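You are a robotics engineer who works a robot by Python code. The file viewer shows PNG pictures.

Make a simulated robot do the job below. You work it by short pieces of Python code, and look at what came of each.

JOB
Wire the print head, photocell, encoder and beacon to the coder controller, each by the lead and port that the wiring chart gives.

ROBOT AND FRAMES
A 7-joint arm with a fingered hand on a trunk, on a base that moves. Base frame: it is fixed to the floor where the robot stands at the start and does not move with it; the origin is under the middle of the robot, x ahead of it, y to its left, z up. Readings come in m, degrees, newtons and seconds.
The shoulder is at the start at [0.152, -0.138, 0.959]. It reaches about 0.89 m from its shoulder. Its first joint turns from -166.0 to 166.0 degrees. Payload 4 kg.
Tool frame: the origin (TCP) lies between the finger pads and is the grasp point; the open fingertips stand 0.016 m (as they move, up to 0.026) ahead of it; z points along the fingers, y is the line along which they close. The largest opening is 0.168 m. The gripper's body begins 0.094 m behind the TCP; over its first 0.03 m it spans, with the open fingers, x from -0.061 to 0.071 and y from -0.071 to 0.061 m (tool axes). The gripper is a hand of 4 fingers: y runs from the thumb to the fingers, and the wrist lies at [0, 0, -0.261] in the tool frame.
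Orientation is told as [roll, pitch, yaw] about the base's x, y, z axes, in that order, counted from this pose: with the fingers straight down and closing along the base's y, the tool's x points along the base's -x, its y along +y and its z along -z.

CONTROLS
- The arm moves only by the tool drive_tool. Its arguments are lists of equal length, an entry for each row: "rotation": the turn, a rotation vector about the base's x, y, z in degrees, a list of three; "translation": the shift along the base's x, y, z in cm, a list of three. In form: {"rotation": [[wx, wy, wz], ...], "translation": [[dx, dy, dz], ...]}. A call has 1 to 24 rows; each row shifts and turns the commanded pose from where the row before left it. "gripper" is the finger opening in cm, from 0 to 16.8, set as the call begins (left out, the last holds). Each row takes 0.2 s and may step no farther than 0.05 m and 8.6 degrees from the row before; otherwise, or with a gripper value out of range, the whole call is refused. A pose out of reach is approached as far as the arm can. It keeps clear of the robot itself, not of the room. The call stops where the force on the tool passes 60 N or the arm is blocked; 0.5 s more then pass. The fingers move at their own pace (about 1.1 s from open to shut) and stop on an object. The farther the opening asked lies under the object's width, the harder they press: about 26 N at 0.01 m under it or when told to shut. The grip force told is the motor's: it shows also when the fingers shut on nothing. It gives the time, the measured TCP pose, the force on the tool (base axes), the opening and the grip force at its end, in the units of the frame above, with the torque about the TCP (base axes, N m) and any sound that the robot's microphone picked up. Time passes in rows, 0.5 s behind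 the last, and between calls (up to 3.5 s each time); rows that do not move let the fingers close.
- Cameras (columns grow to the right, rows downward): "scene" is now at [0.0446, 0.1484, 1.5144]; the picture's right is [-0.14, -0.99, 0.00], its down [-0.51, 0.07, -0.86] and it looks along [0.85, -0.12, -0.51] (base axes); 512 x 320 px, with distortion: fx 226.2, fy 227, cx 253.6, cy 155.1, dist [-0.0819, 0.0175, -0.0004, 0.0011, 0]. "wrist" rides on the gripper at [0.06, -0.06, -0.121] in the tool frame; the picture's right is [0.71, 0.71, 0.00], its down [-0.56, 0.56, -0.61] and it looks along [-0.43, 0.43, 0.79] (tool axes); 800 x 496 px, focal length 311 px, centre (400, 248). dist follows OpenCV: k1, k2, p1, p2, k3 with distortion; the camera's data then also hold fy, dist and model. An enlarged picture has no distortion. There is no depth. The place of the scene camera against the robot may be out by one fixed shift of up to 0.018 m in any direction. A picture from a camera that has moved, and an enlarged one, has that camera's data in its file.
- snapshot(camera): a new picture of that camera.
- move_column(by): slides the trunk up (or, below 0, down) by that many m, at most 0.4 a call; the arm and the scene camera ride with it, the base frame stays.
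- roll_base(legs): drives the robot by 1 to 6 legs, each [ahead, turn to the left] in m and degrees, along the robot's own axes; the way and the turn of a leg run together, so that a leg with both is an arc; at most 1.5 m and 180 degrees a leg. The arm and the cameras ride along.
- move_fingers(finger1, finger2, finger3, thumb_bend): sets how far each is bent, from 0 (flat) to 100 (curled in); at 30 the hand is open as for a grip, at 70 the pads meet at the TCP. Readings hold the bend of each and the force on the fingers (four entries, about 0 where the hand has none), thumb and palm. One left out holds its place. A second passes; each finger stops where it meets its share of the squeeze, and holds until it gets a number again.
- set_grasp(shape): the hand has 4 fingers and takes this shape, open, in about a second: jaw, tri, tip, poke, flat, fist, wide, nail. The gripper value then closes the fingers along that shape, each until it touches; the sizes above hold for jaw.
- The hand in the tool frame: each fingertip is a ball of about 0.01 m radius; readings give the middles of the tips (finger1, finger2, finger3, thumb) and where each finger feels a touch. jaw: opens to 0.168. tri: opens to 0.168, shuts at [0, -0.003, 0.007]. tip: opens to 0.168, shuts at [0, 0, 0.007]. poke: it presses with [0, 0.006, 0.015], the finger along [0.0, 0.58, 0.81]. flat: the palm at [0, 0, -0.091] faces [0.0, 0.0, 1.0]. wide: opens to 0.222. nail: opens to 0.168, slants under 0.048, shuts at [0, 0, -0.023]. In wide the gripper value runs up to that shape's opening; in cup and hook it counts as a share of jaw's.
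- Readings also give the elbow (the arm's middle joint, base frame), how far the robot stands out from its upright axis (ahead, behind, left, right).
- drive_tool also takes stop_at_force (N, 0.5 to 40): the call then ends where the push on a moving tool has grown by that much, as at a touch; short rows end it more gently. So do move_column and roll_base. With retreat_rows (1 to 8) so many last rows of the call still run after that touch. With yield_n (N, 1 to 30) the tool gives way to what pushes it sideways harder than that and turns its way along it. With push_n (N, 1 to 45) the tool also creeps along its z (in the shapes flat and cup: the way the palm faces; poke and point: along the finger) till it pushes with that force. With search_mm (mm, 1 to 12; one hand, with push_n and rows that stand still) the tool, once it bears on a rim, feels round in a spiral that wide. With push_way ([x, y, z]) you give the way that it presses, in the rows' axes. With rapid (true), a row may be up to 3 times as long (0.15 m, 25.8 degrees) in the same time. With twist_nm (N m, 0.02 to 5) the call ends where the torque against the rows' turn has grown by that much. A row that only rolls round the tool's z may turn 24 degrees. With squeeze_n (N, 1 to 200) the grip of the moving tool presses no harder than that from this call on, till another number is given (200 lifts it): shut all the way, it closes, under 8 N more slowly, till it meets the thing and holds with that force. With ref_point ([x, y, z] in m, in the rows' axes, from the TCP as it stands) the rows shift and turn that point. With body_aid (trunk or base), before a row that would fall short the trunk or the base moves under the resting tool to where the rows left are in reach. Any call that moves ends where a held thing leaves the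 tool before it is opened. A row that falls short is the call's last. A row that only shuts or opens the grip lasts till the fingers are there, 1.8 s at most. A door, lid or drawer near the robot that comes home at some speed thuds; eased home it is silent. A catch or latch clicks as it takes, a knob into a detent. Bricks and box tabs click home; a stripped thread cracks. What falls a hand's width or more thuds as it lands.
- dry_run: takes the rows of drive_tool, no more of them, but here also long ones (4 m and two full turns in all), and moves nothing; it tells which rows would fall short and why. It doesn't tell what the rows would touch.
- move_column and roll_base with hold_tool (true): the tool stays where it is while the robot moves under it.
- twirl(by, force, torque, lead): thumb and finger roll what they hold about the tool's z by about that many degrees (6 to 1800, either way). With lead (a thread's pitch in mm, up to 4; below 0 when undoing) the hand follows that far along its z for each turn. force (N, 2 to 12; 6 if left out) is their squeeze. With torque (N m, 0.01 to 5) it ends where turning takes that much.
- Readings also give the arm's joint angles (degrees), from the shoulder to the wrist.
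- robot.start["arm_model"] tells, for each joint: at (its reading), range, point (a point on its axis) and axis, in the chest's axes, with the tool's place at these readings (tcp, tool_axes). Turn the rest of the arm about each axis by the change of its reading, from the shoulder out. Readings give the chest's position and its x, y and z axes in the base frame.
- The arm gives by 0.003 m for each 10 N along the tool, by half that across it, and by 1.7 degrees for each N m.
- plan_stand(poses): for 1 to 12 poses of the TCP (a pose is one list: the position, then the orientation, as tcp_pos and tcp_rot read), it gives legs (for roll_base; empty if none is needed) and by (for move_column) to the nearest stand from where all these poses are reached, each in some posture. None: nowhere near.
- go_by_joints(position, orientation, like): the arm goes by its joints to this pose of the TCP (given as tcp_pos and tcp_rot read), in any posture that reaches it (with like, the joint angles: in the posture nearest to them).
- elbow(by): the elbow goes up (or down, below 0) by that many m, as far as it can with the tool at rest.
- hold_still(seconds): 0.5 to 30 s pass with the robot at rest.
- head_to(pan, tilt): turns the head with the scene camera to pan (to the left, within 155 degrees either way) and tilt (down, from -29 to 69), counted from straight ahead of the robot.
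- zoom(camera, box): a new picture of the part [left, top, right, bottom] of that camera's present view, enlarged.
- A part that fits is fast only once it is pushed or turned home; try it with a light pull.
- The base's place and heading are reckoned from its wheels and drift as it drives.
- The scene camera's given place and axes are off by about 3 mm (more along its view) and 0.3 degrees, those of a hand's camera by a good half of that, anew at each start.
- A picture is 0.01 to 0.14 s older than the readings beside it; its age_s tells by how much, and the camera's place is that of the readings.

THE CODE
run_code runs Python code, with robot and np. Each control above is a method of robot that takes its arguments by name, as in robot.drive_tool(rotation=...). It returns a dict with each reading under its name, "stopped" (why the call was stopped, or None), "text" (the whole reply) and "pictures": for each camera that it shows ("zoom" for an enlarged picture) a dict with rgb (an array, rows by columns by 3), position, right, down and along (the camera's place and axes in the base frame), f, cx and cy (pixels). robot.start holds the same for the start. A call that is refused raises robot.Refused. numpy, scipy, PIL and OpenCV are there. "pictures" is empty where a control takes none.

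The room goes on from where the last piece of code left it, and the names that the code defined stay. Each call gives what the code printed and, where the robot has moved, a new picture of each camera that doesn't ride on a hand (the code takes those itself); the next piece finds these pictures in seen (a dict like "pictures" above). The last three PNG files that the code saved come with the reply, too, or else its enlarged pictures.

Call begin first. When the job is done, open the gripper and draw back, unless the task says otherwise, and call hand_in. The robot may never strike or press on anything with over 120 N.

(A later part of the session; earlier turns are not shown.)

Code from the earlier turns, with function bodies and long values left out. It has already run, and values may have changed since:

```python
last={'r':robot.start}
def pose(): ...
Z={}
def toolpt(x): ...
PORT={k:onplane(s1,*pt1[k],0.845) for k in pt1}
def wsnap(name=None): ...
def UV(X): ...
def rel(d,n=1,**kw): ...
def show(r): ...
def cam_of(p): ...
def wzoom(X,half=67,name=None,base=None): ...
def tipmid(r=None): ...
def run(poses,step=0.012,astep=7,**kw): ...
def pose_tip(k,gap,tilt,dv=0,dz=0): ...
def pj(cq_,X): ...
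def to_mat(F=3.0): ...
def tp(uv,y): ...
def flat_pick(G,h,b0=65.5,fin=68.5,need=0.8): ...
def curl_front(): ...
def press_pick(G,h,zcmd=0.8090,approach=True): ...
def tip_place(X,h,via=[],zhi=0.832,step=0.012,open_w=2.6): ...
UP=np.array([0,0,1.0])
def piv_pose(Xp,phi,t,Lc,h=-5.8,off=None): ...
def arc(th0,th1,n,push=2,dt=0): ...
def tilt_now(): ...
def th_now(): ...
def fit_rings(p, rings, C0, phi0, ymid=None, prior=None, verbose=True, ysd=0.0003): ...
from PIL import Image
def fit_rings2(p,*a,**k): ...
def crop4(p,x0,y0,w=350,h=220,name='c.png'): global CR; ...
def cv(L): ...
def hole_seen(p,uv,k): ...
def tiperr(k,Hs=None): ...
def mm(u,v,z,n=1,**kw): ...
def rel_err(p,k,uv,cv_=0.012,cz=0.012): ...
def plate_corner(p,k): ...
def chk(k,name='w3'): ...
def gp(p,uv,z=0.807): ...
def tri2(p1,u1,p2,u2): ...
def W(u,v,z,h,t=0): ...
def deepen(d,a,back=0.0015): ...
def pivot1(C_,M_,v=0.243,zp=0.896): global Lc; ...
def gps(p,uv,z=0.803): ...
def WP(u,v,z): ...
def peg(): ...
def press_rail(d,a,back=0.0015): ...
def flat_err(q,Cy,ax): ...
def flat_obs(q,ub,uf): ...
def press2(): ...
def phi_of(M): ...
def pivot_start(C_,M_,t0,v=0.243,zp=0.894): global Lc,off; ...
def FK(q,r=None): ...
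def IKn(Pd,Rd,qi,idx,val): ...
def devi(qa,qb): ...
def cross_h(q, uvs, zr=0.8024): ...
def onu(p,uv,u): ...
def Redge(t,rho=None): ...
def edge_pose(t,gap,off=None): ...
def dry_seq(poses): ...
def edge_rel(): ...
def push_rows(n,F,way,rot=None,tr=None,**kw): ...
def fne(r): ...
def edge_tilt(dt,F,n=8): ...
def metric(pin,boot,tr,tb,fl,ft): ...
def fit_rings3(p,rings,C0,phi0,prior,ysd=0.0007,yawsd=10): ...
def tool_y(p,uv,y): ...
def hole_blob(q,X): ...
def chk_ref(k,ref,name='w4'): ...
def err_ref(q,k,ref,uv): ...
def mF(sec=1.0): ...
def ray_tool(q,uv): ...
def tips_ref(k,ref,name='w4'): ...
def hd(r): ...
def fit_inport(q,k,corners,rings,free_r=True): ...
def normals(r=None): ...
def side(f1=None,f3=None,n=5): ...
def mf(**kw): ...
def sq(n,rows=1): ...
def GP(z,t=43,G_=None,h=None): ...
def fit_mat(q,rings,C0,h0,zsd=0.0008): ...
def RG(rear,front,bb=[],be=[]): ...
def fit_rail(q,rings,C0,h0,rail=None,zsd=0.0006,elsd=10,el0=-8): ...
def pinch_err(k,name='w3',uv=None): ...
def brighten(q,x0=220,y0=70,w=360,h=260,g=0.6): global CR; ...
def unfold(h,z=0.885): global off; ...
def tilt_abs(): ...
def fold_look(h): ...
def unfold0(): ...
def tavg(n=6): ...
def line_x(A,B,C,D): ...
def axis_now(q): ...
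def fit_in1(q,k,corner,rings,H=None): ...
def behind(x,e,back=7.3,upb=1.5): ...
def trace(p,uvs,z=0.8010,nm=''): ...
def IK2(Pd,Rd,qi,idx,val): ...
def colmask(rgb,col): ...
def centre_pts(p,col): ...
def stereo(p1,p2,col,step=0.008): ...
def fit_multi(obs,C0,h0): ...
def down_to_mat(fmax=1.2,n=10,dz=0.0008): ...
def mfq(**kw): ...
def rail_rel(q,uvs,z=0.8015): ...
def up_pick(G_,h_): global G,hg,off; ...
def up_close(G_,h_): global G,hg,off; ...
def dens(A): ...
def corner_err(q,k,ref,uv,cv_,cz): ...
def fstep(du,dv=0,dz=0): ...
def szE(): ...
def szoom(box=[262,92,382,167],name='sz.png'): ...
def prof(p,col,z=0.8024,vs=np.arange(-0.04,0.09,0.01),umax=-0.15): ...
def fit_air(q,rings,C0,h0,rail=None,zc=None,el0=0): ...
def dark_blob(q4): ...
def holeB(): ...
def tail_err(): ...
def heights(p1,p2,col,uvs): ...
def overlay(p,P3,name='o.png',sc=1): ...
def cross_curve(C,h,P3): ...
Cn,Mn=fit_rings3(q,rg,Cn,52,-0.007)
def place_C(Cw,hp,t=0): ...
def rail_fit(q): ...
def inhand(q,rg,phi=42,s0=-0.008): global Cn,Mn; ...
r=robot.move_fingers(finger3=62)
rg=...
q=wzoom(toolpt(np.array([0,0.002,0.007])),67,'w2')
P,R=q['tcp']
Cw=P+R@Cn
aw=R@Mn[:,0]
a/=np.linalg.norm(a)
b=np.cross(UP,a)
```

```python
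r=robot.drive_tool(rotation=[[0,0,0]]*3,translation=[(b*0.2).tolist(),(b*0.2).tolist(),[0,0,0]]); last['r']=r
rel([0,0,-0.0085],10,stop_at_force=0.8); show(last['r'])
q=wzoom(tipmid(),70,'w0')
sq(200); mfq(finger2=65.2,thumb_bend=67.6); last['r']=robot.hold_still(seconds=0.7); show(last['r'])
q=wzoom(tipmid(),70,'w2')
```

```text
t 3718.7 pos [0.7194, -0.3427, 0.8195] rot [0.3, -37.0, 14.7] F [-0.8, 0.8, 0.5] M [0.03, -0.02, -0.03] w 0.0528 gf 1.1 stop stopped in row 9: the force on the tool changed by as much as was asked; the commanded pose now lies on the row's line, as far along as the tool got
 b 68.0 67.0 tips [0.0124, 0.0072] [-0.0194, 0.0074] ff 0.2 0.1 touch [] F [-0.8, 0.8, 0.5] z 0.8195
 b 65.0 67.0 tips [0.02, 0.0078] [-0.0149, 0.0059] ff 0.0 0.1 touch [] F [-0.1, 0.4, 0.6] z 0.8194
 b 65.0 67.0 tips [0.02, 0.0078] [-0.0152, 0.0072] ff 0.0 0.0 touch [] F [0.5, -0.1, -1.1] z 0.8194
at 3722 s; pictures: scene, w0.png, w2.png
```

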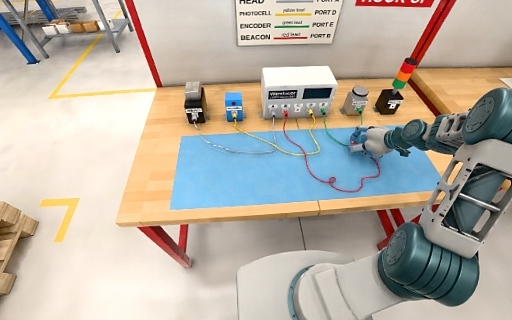

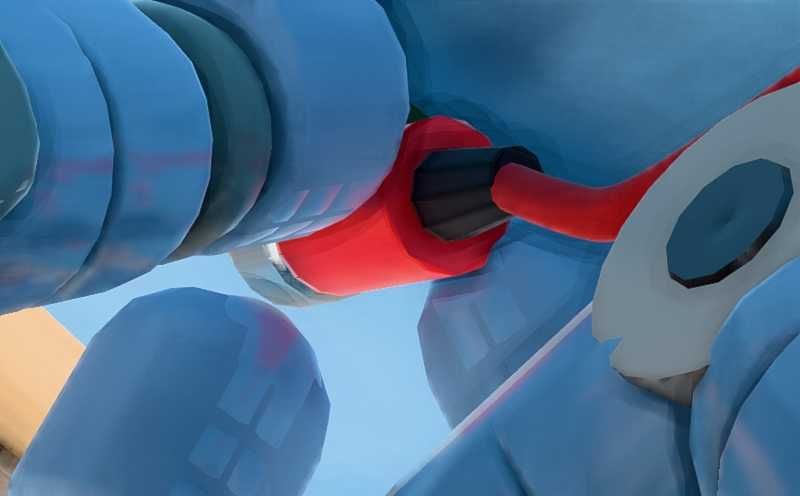

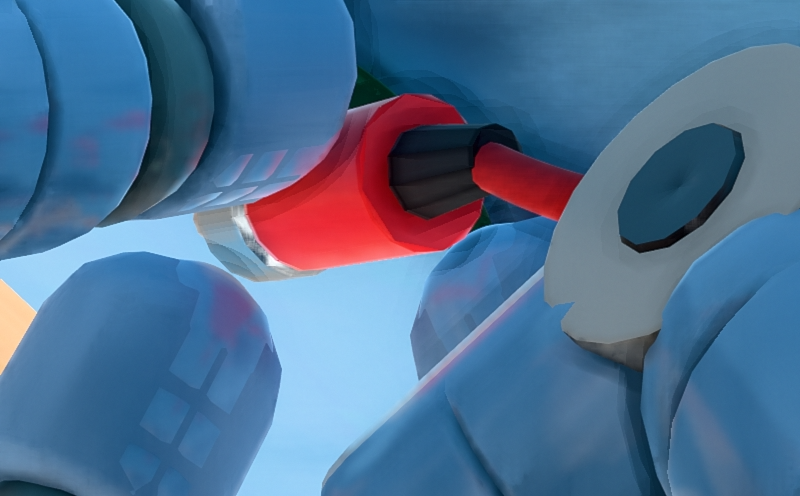

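```python
rg=RG([(408,94),(378,104),(360,135),(355,170),(366,210),(392,240),(425,253),(455,246),(478,222),(458,112),(435,97)],[(245,206),(255,232),(278,257),(303,270)],[(430,125),(402,131),(389,152),(390,184),(403,208),(427,219)],[(480,127),(470,150),(472,175),(498,124),(515,138)])
Cw,aw=inhand(q,rg,38,-0.006)
a=aw*[1,1,0]; a/=np.linalg.norm(a); b=np.cross(UP,a)
print(Cw,np.degrees(np.arctan2(a[1],a[0])),np.degrees(np.arcsin(aw[2])),[np.round([(gp(q,uv,0.802)-Cw)@a*1e3,(gp(q,uv,0.802)-Cw)@b*1e3],1).tolist() for uv in [(362,90),(480,215)]])
```

```text
rms 1.1 [-0.2  0.7 -0.   0.7] C [-0.0022  0.0017  0.0124] pitch 39.0 yaw -0.0 pinch s -4.5 off 2.6 pin [-0.0232  0.0017  0.0294]
pinch centre rel plug s,lat,up [-5.1 -1.7  2.8]
[ 0.72818683 -0.34015444  0.81111919] 14.807236523952849 -1.9860523029956205 [[2.5, -3.5], [5.8, 15.8]]
at 3722 s; pictures: none, as the robot has not moved
```

```python
mfq(finger2=65.2,thumb_bend=65.8)
r=robot.drive_tool(rotation=[[0,0,0]]*3,translation=[(-a*0.2+b*0.12).tolist(),[0,0,0],[0,0,0]]); last['r']=r
down_to_mat(dz=0.0005,n=8); show(last['r'])
for i in range(8):
    r=robot.drive_tool(rotation=[[0,0,0]]*2,translation=[[0,0,0.03],[0,0,0]]); last['r']=r; ff=r['finger forces']; print(ff,r['tcp_pos'][2])
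    if max(ff[1],ff[4])<0.25: break
mfq(finger2=66,thumb_bend=66.4)
q=wzoom(tipmid(),70,'w0')
sq(2)
for i in range(8):
    r=robot.move_fingers(finger3=65.5); last['r']=r; print(r['bend'],r['fingertips'][2],r['finger forces'],r.get('touch'))
    if r['finger forces'][2]>0.4: break
last['r']=robot.hold_still(seconds=0.5)
q=wzoom(tipmid(),70,'w2')
```

```text
b 65.0 65.0 tips [0.02, 0.0078] [-0.0202, 0.0072] ff 0.1 0.1 touch [] F [0.4, 0.7, -0.4] z 0.8194
z 0.8118 [0.1, 0.2, 0.0, 0.0, 1.5, 0.0] [None, None, None, [0.0061, -0.0212, 0.0181]]
 b 65.0 65.0 tips [0.02, 0.0078] [-0.0202, 0.0072] ff 0.2 1.5 touch [[0.0061, -0.0212, 0.0181]] F [-0.5, -1.2, 2.1] z 0.8174
[0.0, 0.1, 0.0, 0.0, 1.8, 0.0] 0.818
[0.0, 0.8, 0.0, 0.0, 0.2, 0.0] 0.8175
[0.0, 0.0, 0.0, 0.0, 0.3, 0.0] 0.8176
[0.1, 0.0, 0.0, 0.0, 0.0, 0.1] 0.8178
 b 66.0 66.0 tips [0.0182, 0.0064] [-0.0186, 0.0072] ff 0.0 0.0 touch [] F [-0.4, -0.4, -0.5] z 0.8178
[100.0, 66.0, 63.0, 66.0] [-0.0236, 0.0005, 0.0055] [0.0, 0.0, 0.1, 0.0, 0.1, 0.0] None
[100.0, 66.0, 64.0, 66.0] [-0.0223, 0.0007, 0.0069] [0.1, 0.1, 0.4, 0.0, 0.0, 0.0] None
[100.0, 66.0, 64.0, 66.0] [-0.0211, -0.0003, 0.0069] [0.0, 0.0, 0.5, 0.0, 0.0, 0.0] [None, None, [-0.0165, 0.0011, 0.0137], None]
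at 3735 s; pictures: scene, w0.png, w2.png
```

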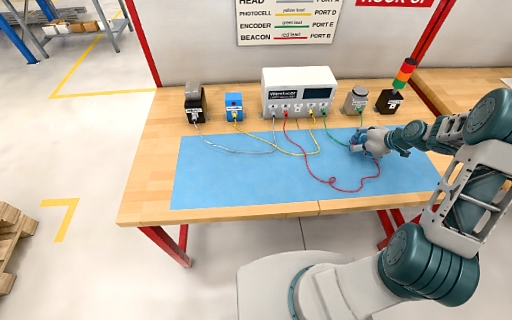

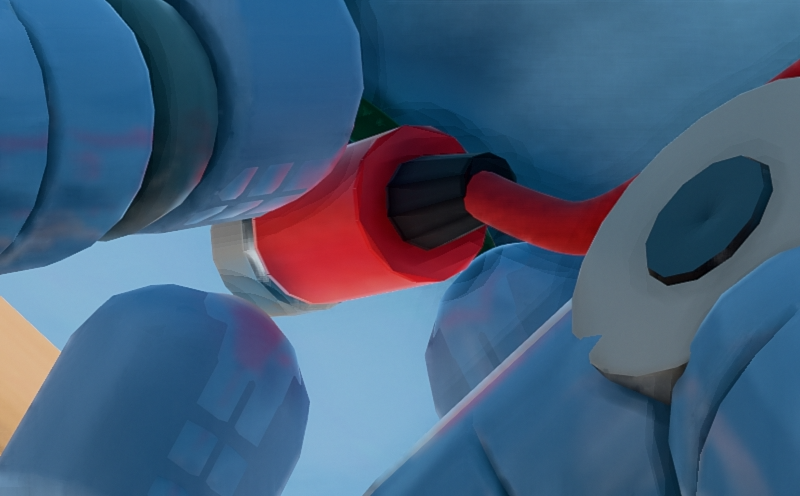

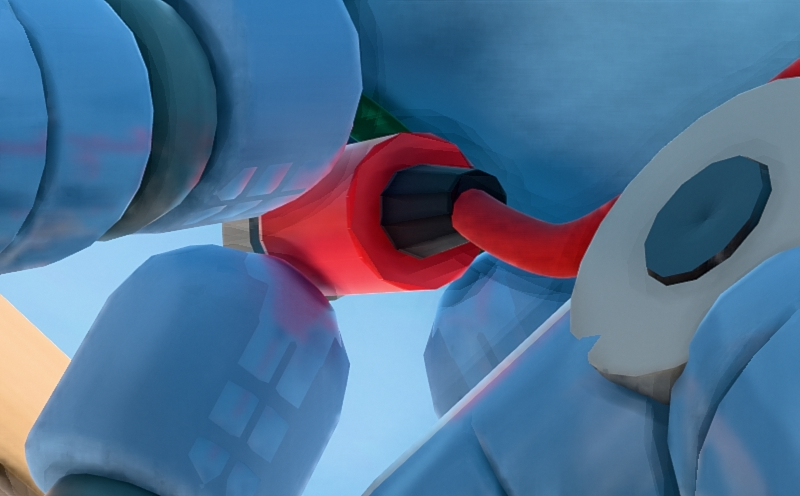

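```python
rg=RG([(410,132),(378,143),(354,172),(347,210),(355,252),(380,280),(418,291),(452,281),(475,255),(464,155),(440,137)],[(260,220),(266,245)],[(425,165),(398,171),(383,193),(381,222),(393,246),(416,257)],[(472,170),(455,183),(451,215),(493,174),(506,192)])
Cw,aw=inhand(q,rg,46,-0.0065)
a=aw*[1,1,0]; a/=np.linalg.norm(a); b=np.cross(UP,a)
print(Cw,np.degrees(np.arctan2(a[1],a[0])),np.degrees(np.arcsin(aw[2])),[np.round([(gp(q,uv,0.802)-Cw)@a*1e3,(gp(q,uv,0.802)-Cw)@b*1e3],1).tolist() for uv in [(368,115)]])
```

```text
rms 1.1 [ 0.2  0.5  0.2 -0.8] C [-0.0041  0.0011  0.014 ] pitch 45.8 yaw 2.4 pinch s -8.1 off 2.1 pin [-0.0229  0.0022  0.0334]
pinch centre rel plug s,lat,up [-8.  -0.7  1.9]
[ 0.72853358 -0.33875019  0.81025428] 17.254280877917065 -8.876918804331018 [[0.0, -4.9]]
at 3735 s; pictures: none, as the robot has not moved
```

```python
r=robot.move_fingers(finger3=64.6); last['r']=r; print(r['bend'],r['finger forces'])
sq(7); mfq(finger2=72,thumb_bend=68.0); print(last['r']['finger forces'])
rel([0,0,0.002],2); show(last['r'])
q=wzoom(tipmid(),70,'w0')
sq(9); mfq(finger2=72); print(last['r']['finger forces'])
q=wzoom(tipmid(),70,'w2')
```

```text
[100.0, 66.0, 64.0, 66.0] [0.0, 0.0, 0.0, 0.1, 0.0, 0.0]
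 b 66.0 69.0 tips [0.0167, 0.0078] [-0.0126, 0.007] ff 2.8 2.5 touch [[0.0019, 0.0106, 0.0103], [0.0003, -0.0042, 0.0079]] F [0.3, -1.0, 1.3] z 0.818
[0.0, 2.8, 0.1, 0.1, 2.5, 0.0]
t 3739.0 pos [0.7171, -0.3437, 0.8206] rot [0.2, -37.0, 14.6] F [-0.1, 0.2, 0.8] M [-0.01, 0.0, -0.01] w 0.0503 gf 1.3 stop None
 b 66.0 68.0 tips [0.0155, 0.0073] [-0.0142, 0.0072] ff 1.1 1.2 touch [[0.0007, 0.0079, 0.0097], [0.0012, -0.0065, 0.0083]] F [-0.1, 0.2, 0.8] z 0.8206
 b 68.0 68.0 tips [0.0134, 0.0057] [-0.0159, 0.0077] ff 2.0 2.0 touch [[0.0011, 0.0065, 0.0074], [0.0006, -0.0086, 0.0081]] F [0.2, 0.2, -0.1] z 0.8207
[0.0, 2.0, 0.0, 0.1, 2.0, 0.0]
at 3741 s; pictures: scene, w0.png, w2.png
```

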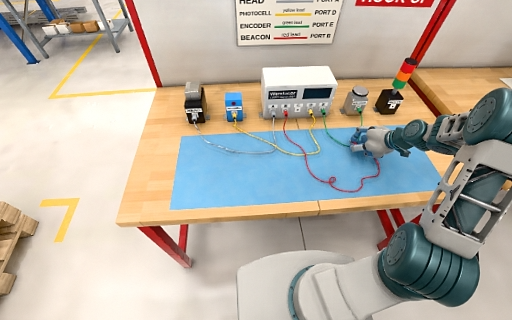

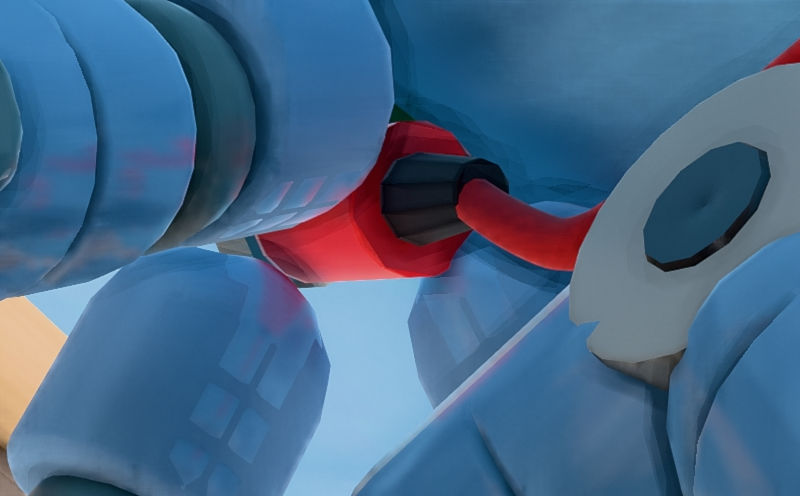

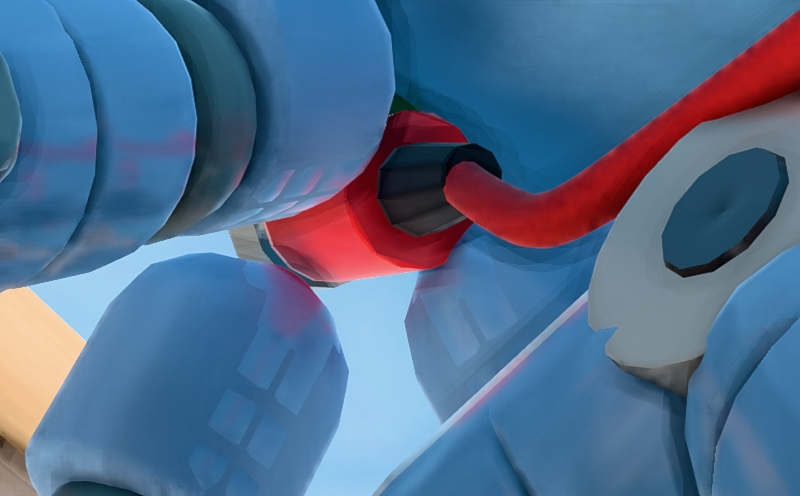

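```python
mfq(finger2=72); print(last['r']['finger forces'])
tavg(5)
q=wzoom(np.array(toolpt([0,0,0.007])),67,'w2'); brighten(q,220,80,360,260)
```

```text
b 66.0 68.0 tips [0.017, 0.009] [-0.0118, 0.0057] ff 3.4 3.4 touch [[0.0003, 0.0089, 0.0077], [-0.0007, -0.0046, 0.0079]] F [0.2, 0.3, 0.1] z 0.8207
[0.0, 3.4, 0.1, 0.0, 3.4, 0.0]
touch [[0.7, 9.0, 7.9], [-0.1, -4.9, 7.9]] tips [[0.1, 17.0, 9.0], [-0.3, -11.8, 5.7]] off [ 0.2 -1.5] [0.0, 3.4, 0.1, 0.0, 3.5, 0.0]
at 3743 s; pictures: scene, w2.png, c.png
```

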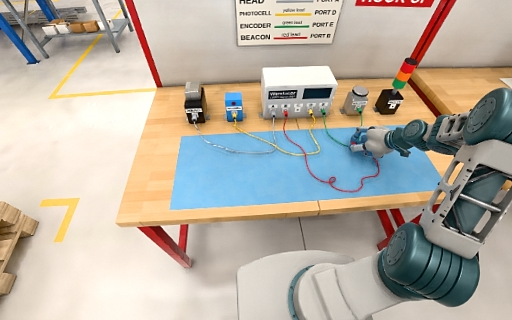

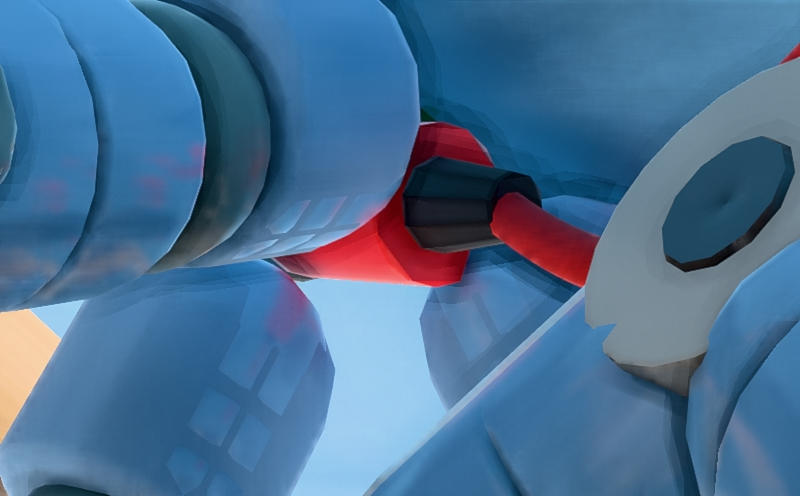

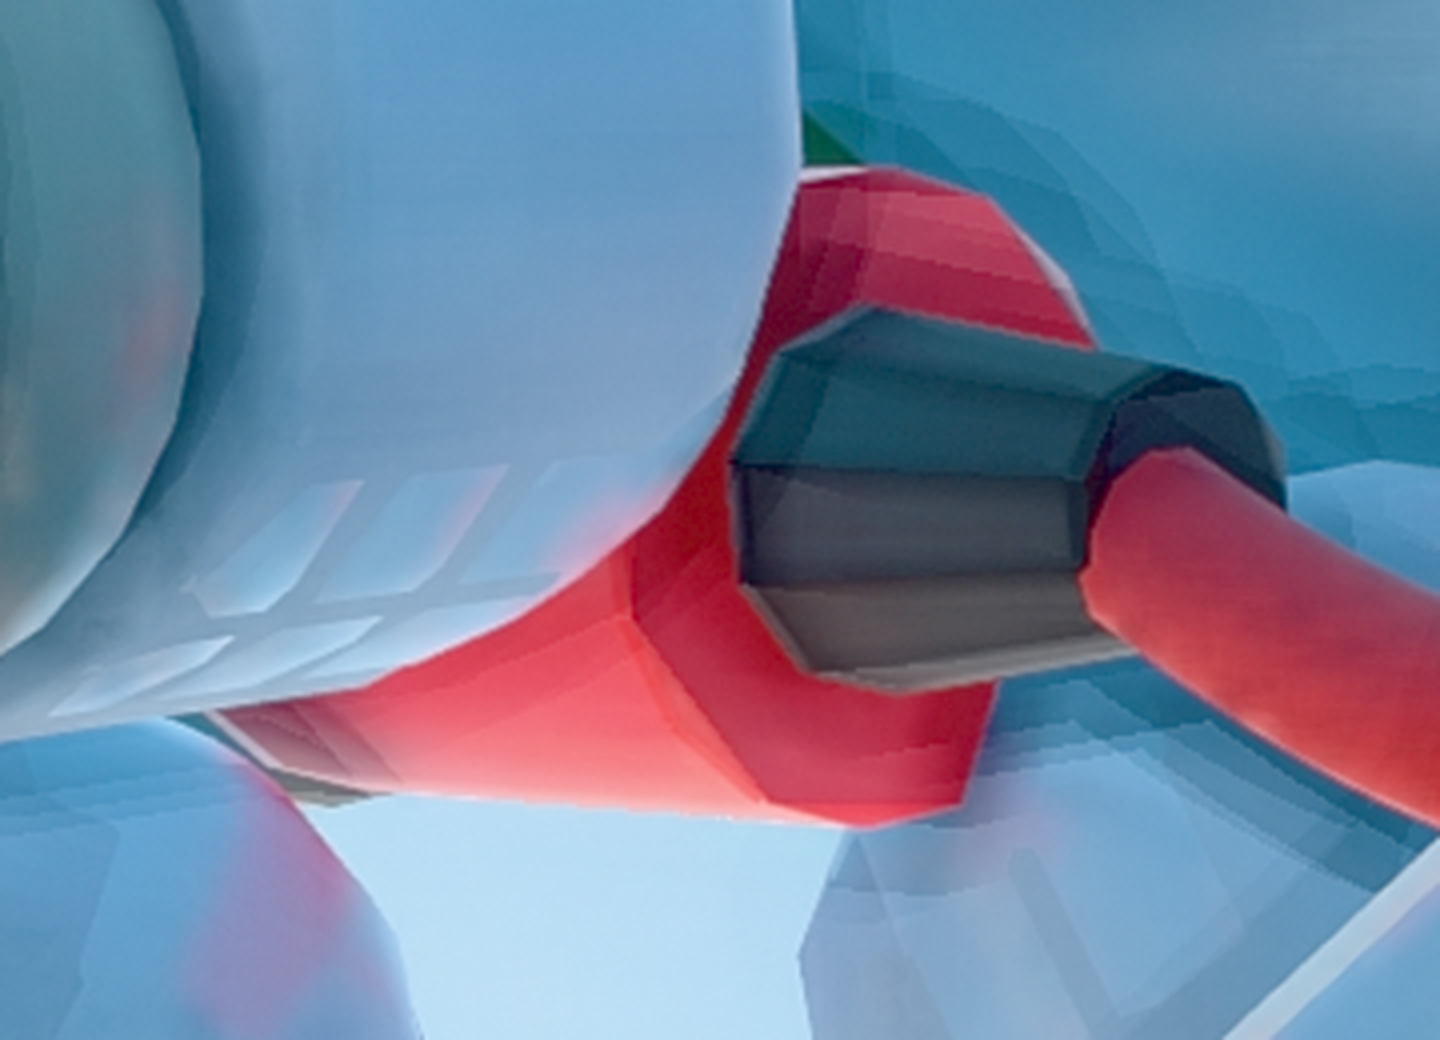

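```python
rg=RG(cv([(800,182),(885,167),(990,198),(1065,275),(1095,345),(965,803),(870,828),(760,803),(665,715),(615,618),(612,560)]),cv([(210,712),(265,765),(400,792)]),cv([(872,305),(778,350),(730,462),(738,585),(805,675),(905,692)]),cv([(1170,368),(1105,402),(1070,475),(1068,565),(1238,382),(1283,455)]))
CH,MH=fit_rings3(q,rg,Cn,46,-0.0065)
r=mm(0,0,20,5); show(r); print(r['finger forces'],r['bend'])
q=wsnap() if False else None
```

```text
rms 0.8 [-0.5  0.5 -0.6 -0.8] C [-0.0047  0.0014  0.0143] pitch 43.3 yaw -5.9 pinch s -8.2 off 1.9 pin [-0.0242 -0.0014  0.0327]
F uvz [-0.1  0.1  0.3] gf 3.2 ff [0.1, 3.5, 0.0, 0.0, 3.4, 0.0] None []
 b 66.0 68.0 tips [0.017, 0.009] [-0.0118, 0.0057] ff 3.5 3.4 touch [[0.0009, 0.0092, 0.0078], [-0.0003, -0.0046, 0.009]] F [-0.1, 0.1, 0.3] z 0.8412
[0.1, 3.5, 0.0, 0.0, 3.4, 0.0] [100.0, 66.0, 64.0, 68.0]
at 3745 s; pictures: scene
```

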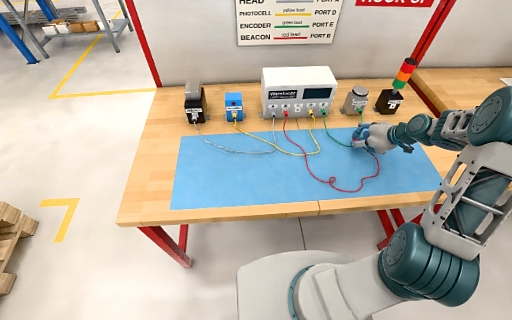

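```python
szoom([320,92,470,186])
q=wsnap('w1')
TILT=44
print(UV(pose()[0]))
for g in (0.09,0.03,0.008,-0.003):
    P_,R_=pose_tip('K',g,TILT); print(g,UV(P_).round(4))
dry_seq([pose_tip('K',0.11,TILT),pose_tip('K',0.03,TILT),pose_tip('K',-0.009,TILT),pose_tip('K',0.03,TILT)])
```

```text
[-0.17880612 -0.20220136  0.8412    ]
0.09 [-0.1289 -0.422   0.8566]
0.03 [-0.0689 -0.4221  0.8566]
0.008 [-0.0469 -0.4221  0.8566]
-0.003 [-0.0359 -0.4221  0.8566]
every row is in reach
fingertips at the last pose, as now bent (base frame): [[0.785, -0.573, 0.909], [0.811, -0.556, 0.849], [0.826, -0.573, 0.867], [0.809, -0.585, 0.851]]
at 3745 s; pictures: scene, sz.png, w1.png
```

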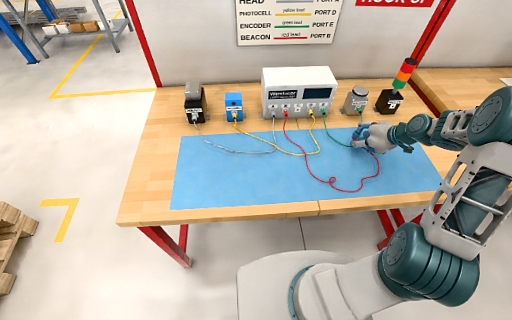

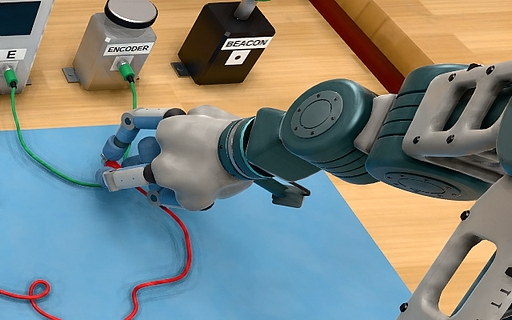

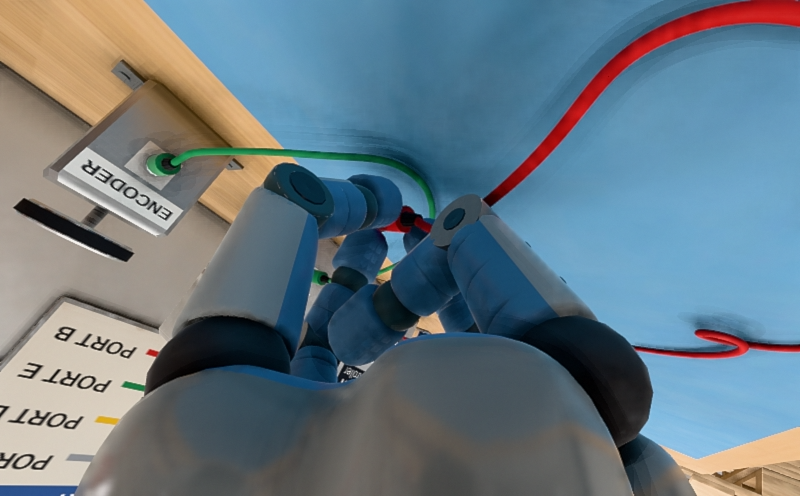

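```python
P1,R1=pose_tip('K',0.125,TILT,0,-0.008)
r=run([(P1,R1)],step=0.008,astep=2); show(r); print(r['finger forces'],r['bend'], r['joints'] if 'joints' in r else r.keys())
q=wsnap('w1'); szoom([320,92,470,186])
```

```text
b 66.0 68.0 tips [0.017, 0.009] [-0.0118, 0.0057] ff 3.7 3.4 touch [[0.0009, 0.0094, 0.0084], [0.0004, -0.0053, 0.0071]] F [0.1, -0.2, 0.0] z 0.8487
[0.0, 3.7, 0.1, 0.0, 3.4, 0.1] [100.0, 66.0, 64.0, 68.0] dict_keys(['stopped', 'text', 't', 'tcp_pos', 'tcp_rot', 'force', 'moment', 'gripper_width', 'grip_force', 'shape', 'bend', 'finger forces', 'fingertips', 'touch', 'joint angles', 'elbow', "joints allow a turn about the tool's z of", 'trunk travel left (down, up)', 'robot x, y, heading', 'stands out', 'chest position', 'chest axes', 'head pan, tilt', 'pictures'])
at 3751 s; pictures: scene, w1.png, sz.png
```

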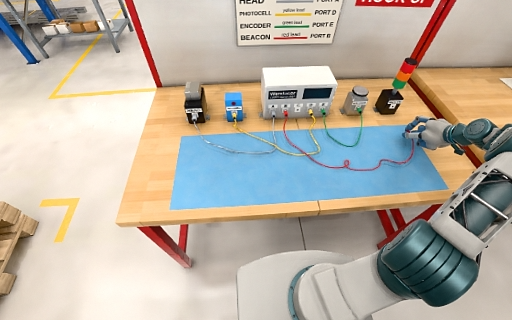

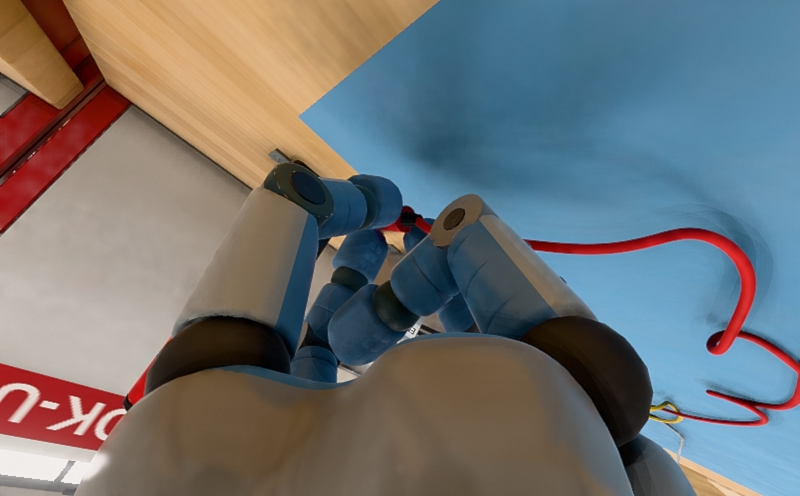

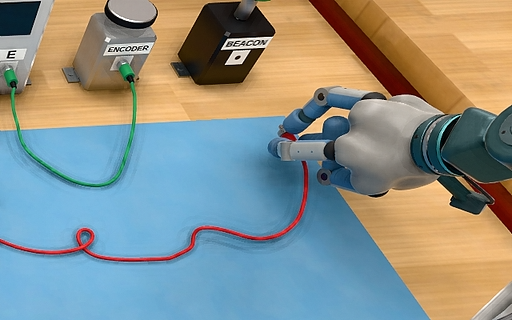

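```python
P1,R1=pose_tip('K',0.02,TILT,0.045,0)
r=run([(P1,R1)],step=0.006,astep=2); show(r)
qh=wzoom(PORT['K'],55,'w4')
P,R=pose(); q=wzoom(P+R@np.array([0,0,0.007]),45,'w2'); brighten(q,220,80,360,260)
print(chk_ref('K','K'))
```

```text
b 66.0 68.0 tips [0.017, 0.009] [-0.0118, 0.0057] ff 3.5 3.5 touch [[0.0007, 0.0088, 0.0079], [0.0006, -0.0054, 0.0084]] F [0.3, 0.1, 0.0] z 0.8563
no hole
None
at 3755 s; pictures: scene, w2.png, c.png, w4.png
```

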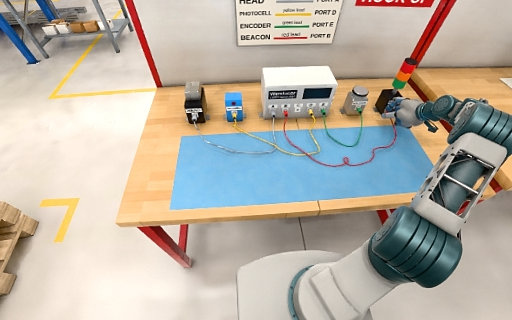

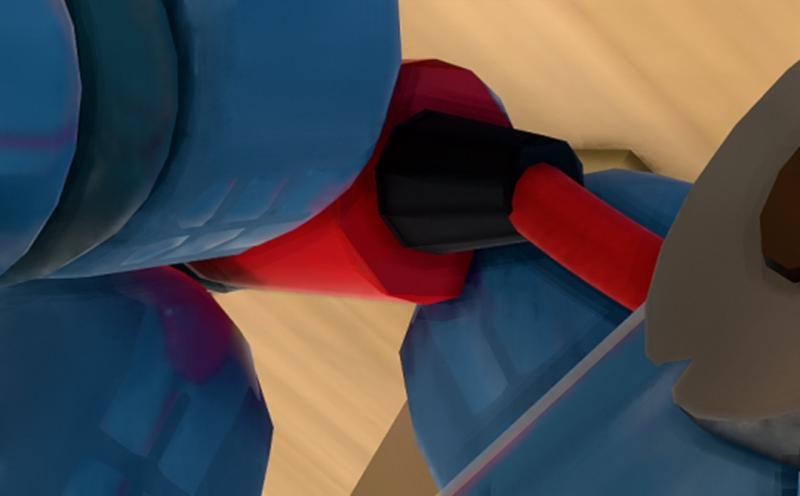

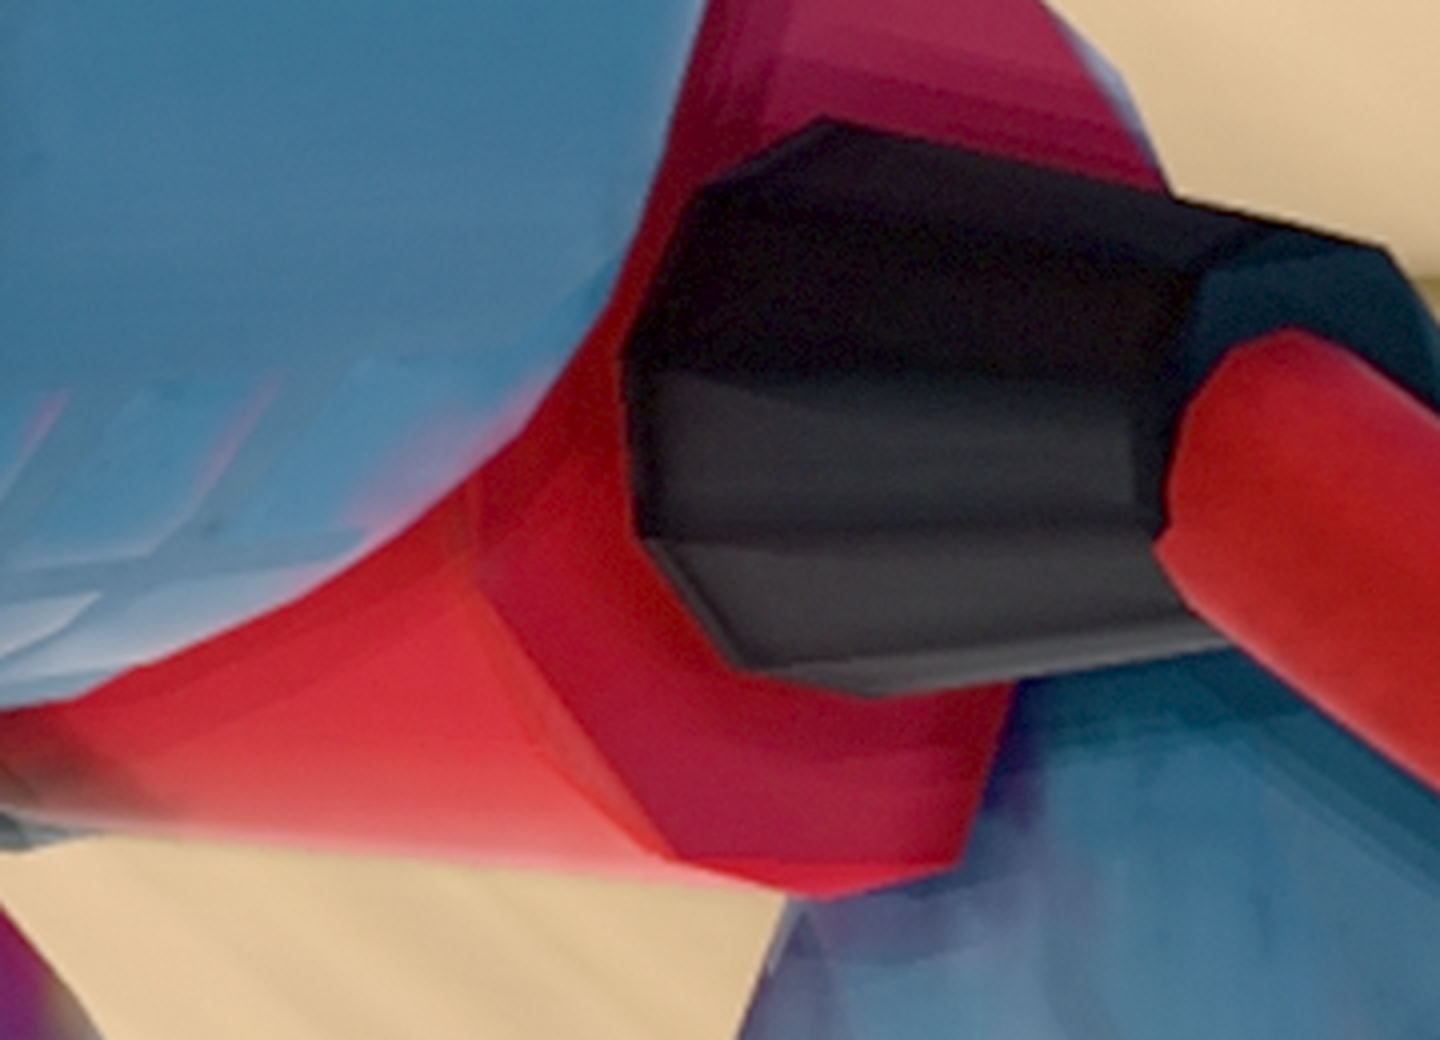

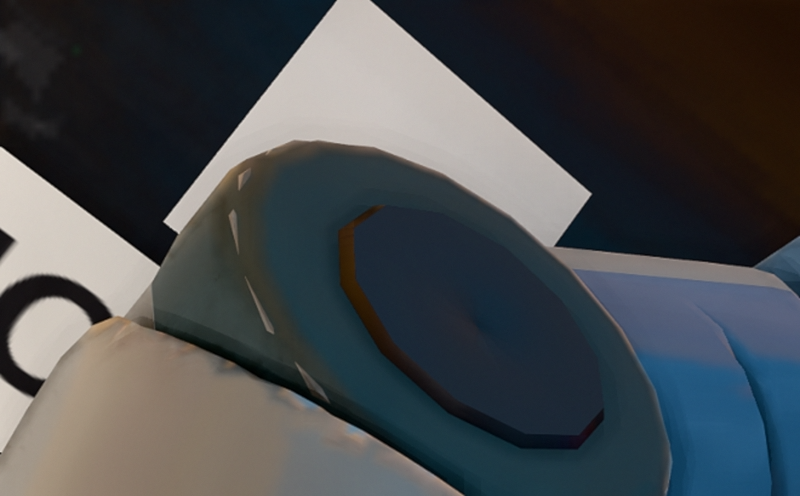

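```python
qh=Z['w4']
corner_err(qh,'K','K',(591,194),1,-1)
corner_err(qh,'K','K',(163,222),-1,1)
corner_err(qh,'K','K',(353,-8),-1,-1)
P,R=pose(); q=wzoom(P+R@np.array([0,0,0.007]),67,'w2'); brighten(q,220,80,360,260)
# overlay previous fit
def rings_px(q,C,M):
    P,R=q['tcp']; tt=np.linspace(0,2*np.pi,37); out=[]
    for s,rad in [(-0.010,0.007),(0.010,0.0068),(-0.010,0.004),(-0.020,0.0029)]:
        pts=C+M[:,0]*s+rad*(np.outer(np.cos(tt),M[:,1])+np.outer(np.sin(tt),M[:,2]))
        out.append(pj(cam_of(q),P+pts@R.T))
    return out
print([o.mean(0).round() for o in rings_px(q,CH,MH)])
```

```text
shift [-1.4  0.7] pin err [-19.4  45.6  -0.6]
shift [-1.3  0.7] pin err [-19.4  45.6  -0.6]
shift [-0.8  1.1] pin err [-19.4  45.1  -1. ]
[array([420., 206.]), array([291., 204.]), array([420., 206.]), array([494., 207.])]
at 3755 s; pictures: w2.png, c.png
```

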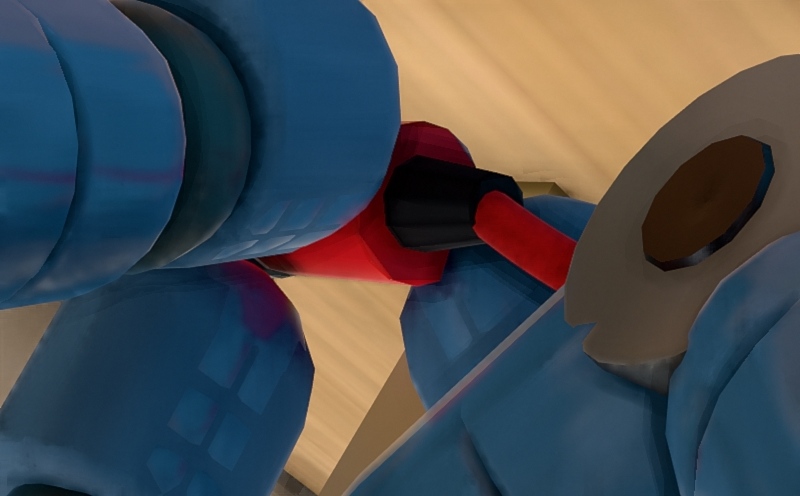

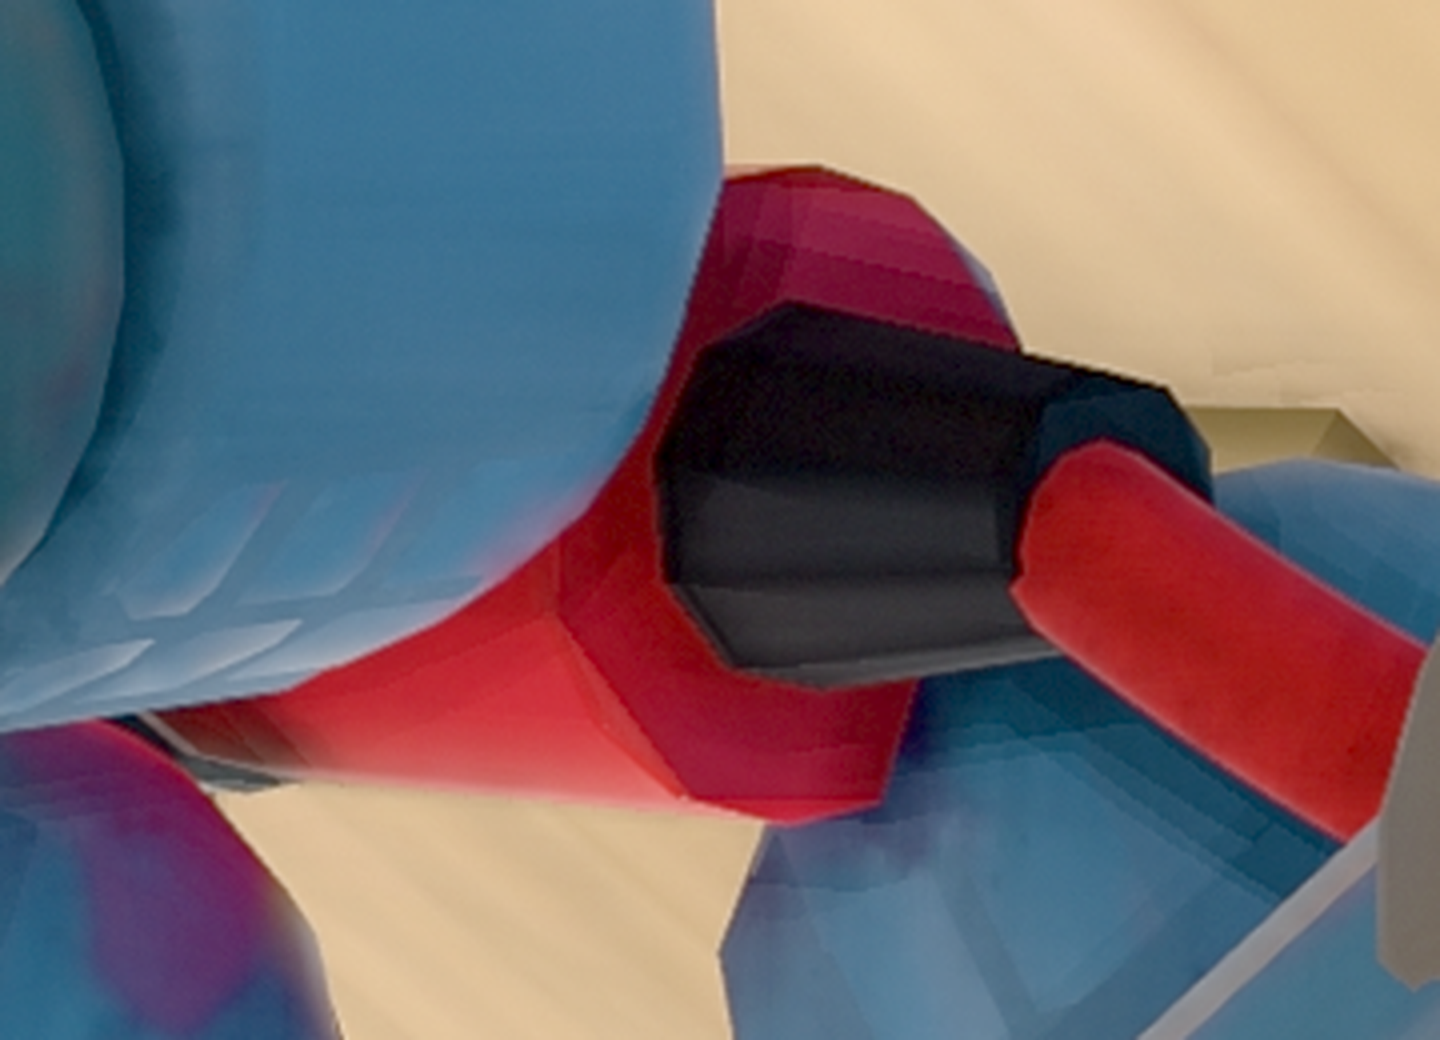

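```python
rg=RG(cv([(730,177),(818,167),(910,195),(985,275),(1018,345),(912,700),(882,800),(790,823),(688,797),(605,715),(555,615),(558,545)]),cv([(148,715),(195,757),(320,780)]),cv([(790,302),(698,352),(655,458),(663,582),(730,667),(825,688)]),cv([(1095,372),(1035,398),(1000,470),(998,562),(1168,387),(1210,455)]))
CH,MH=fit_rings3(q,rg,CH,44,-0.007)
C2,M2=fit_rings3(q,rg,CH,44,-0.007,ysd=0.004)
axis_now(q)
print(last['r']['touch'],last['r']['fingertips'])
```

```text
rms 2.2 [ 1.4  0.8 -0.8 -1.7] C [-0.0058  0.0022  0.0166] pitch 42.5 yaw -8.0 pinch s -10.4 off 3.0 pin [-0.0255 -0.0016  0.0347]
rms 2.2 [ 0.3  0.8 -0.8 -1.9] C [-0.006   0.0024  0.0171] pitch 42.4 yaw -7.9 pinch s -10.9 off 3.2 pin [-0.0257 -0.0013  0.0351]
axis yaw -2.2 pitch 1.8
[None, [0.0007, 0.0088, 0.0079], None, [0.0006, -0.0054, 0.0084]] [[-0.0229, -0.0005, -0.0524], [0.0001, 0.017, 0.009], [-0.0236, -0.0004, 0.0074], [-0.0003, -0.0118, 0.0057]]
at 3755 s; pictures: none, as the robot has not moved
```

```python
from PIL import ImageDraw
def ovl(q,C,M,rg=None):
    im=Image.open('c.png').convert('RGB'); d=ImageDraw.Draw(im)
    for o in rings_px(q,C,M):
        d.line([((x-CR[0])*4,(y-CR[1])*4) for x,y in o],fill=(255,255,0),width=2)
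    if rg:
        for _,_,uvs in rg:
            for x,y in uvs:
                x,y=(x-CR[0])*4,(y-CR[1])*4; d.ellipse([x-5,y-5,x+5,y+5],fill=(0,255,0))
    im.save('o.png')
ovl(q,CH,MH,rg)
```

```text
at 3755 s; pictures: o.png
```

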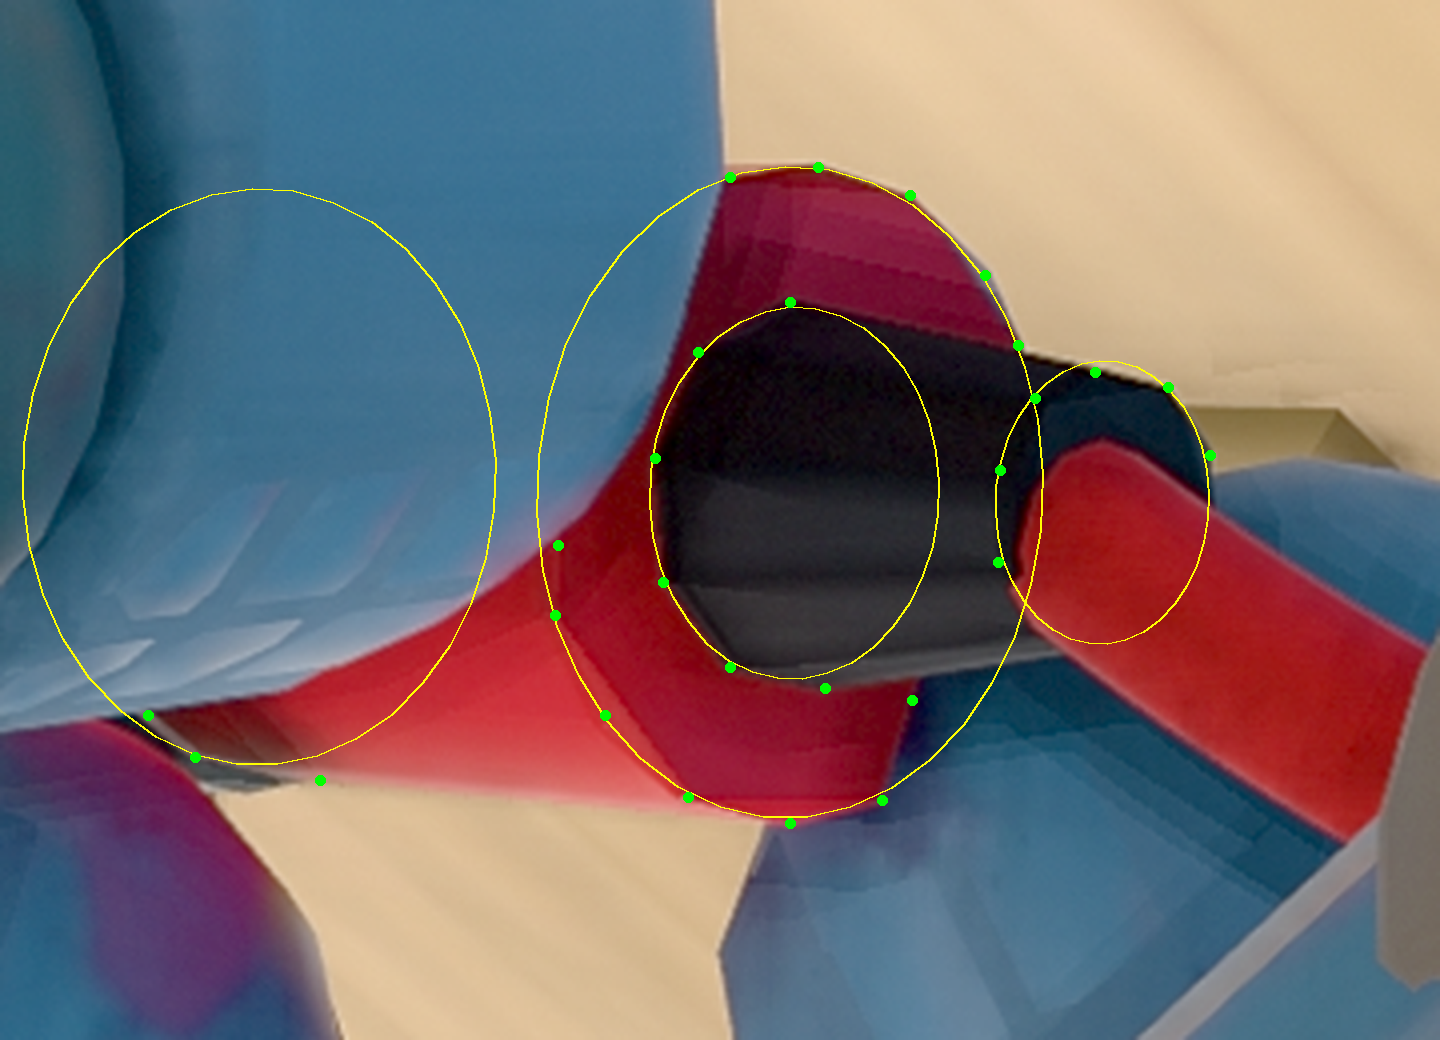

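```python
rg=RG(cv([(730,177),(818,167),(910,195),(985,275),(1018,345),(882,800),(790,823),(688,797),(605,715),(555,615)]),cv([(148,715),(195,757),(275,775)]),cv([(790,302),(698,352),(655,458),(663,582),(730,667),(825,688)]),cv([(1095,372),(1035,398),(1000,470),(998,562),(1168,387),(1210,455)]))
CH,MH=fit_rings3(q,rg,[-0.0047,0.0014,0.0143],44,-0.007)
C2,M2=fit_rings3(q,rg,CH,44,-0.007,ysd=0.004)
axis_now(q); ovl(q,CH,MH,rg)
```

```text
rms 0.8 [ 0.4  0.6 -0.7 -1.1] C [-0.0051  0.0017  0.0153] pitch 43.2 yaw -7.2 pinch s -9.1 off 2.4 pin [-0.0246 -0.0016  0.0337]
rms 0.8 [ 0.1  0.6 -0.7 -1.1] C [-0.0051  0.0018  0.0154] pitch 43.2 yaw -7.2 pinch s -9.2 off 2.5 pin [-0.0246 -0.0016  0.0338]
axis yaw -1.4 pitch 1.1
at 3755 s; pictures: o.png
```

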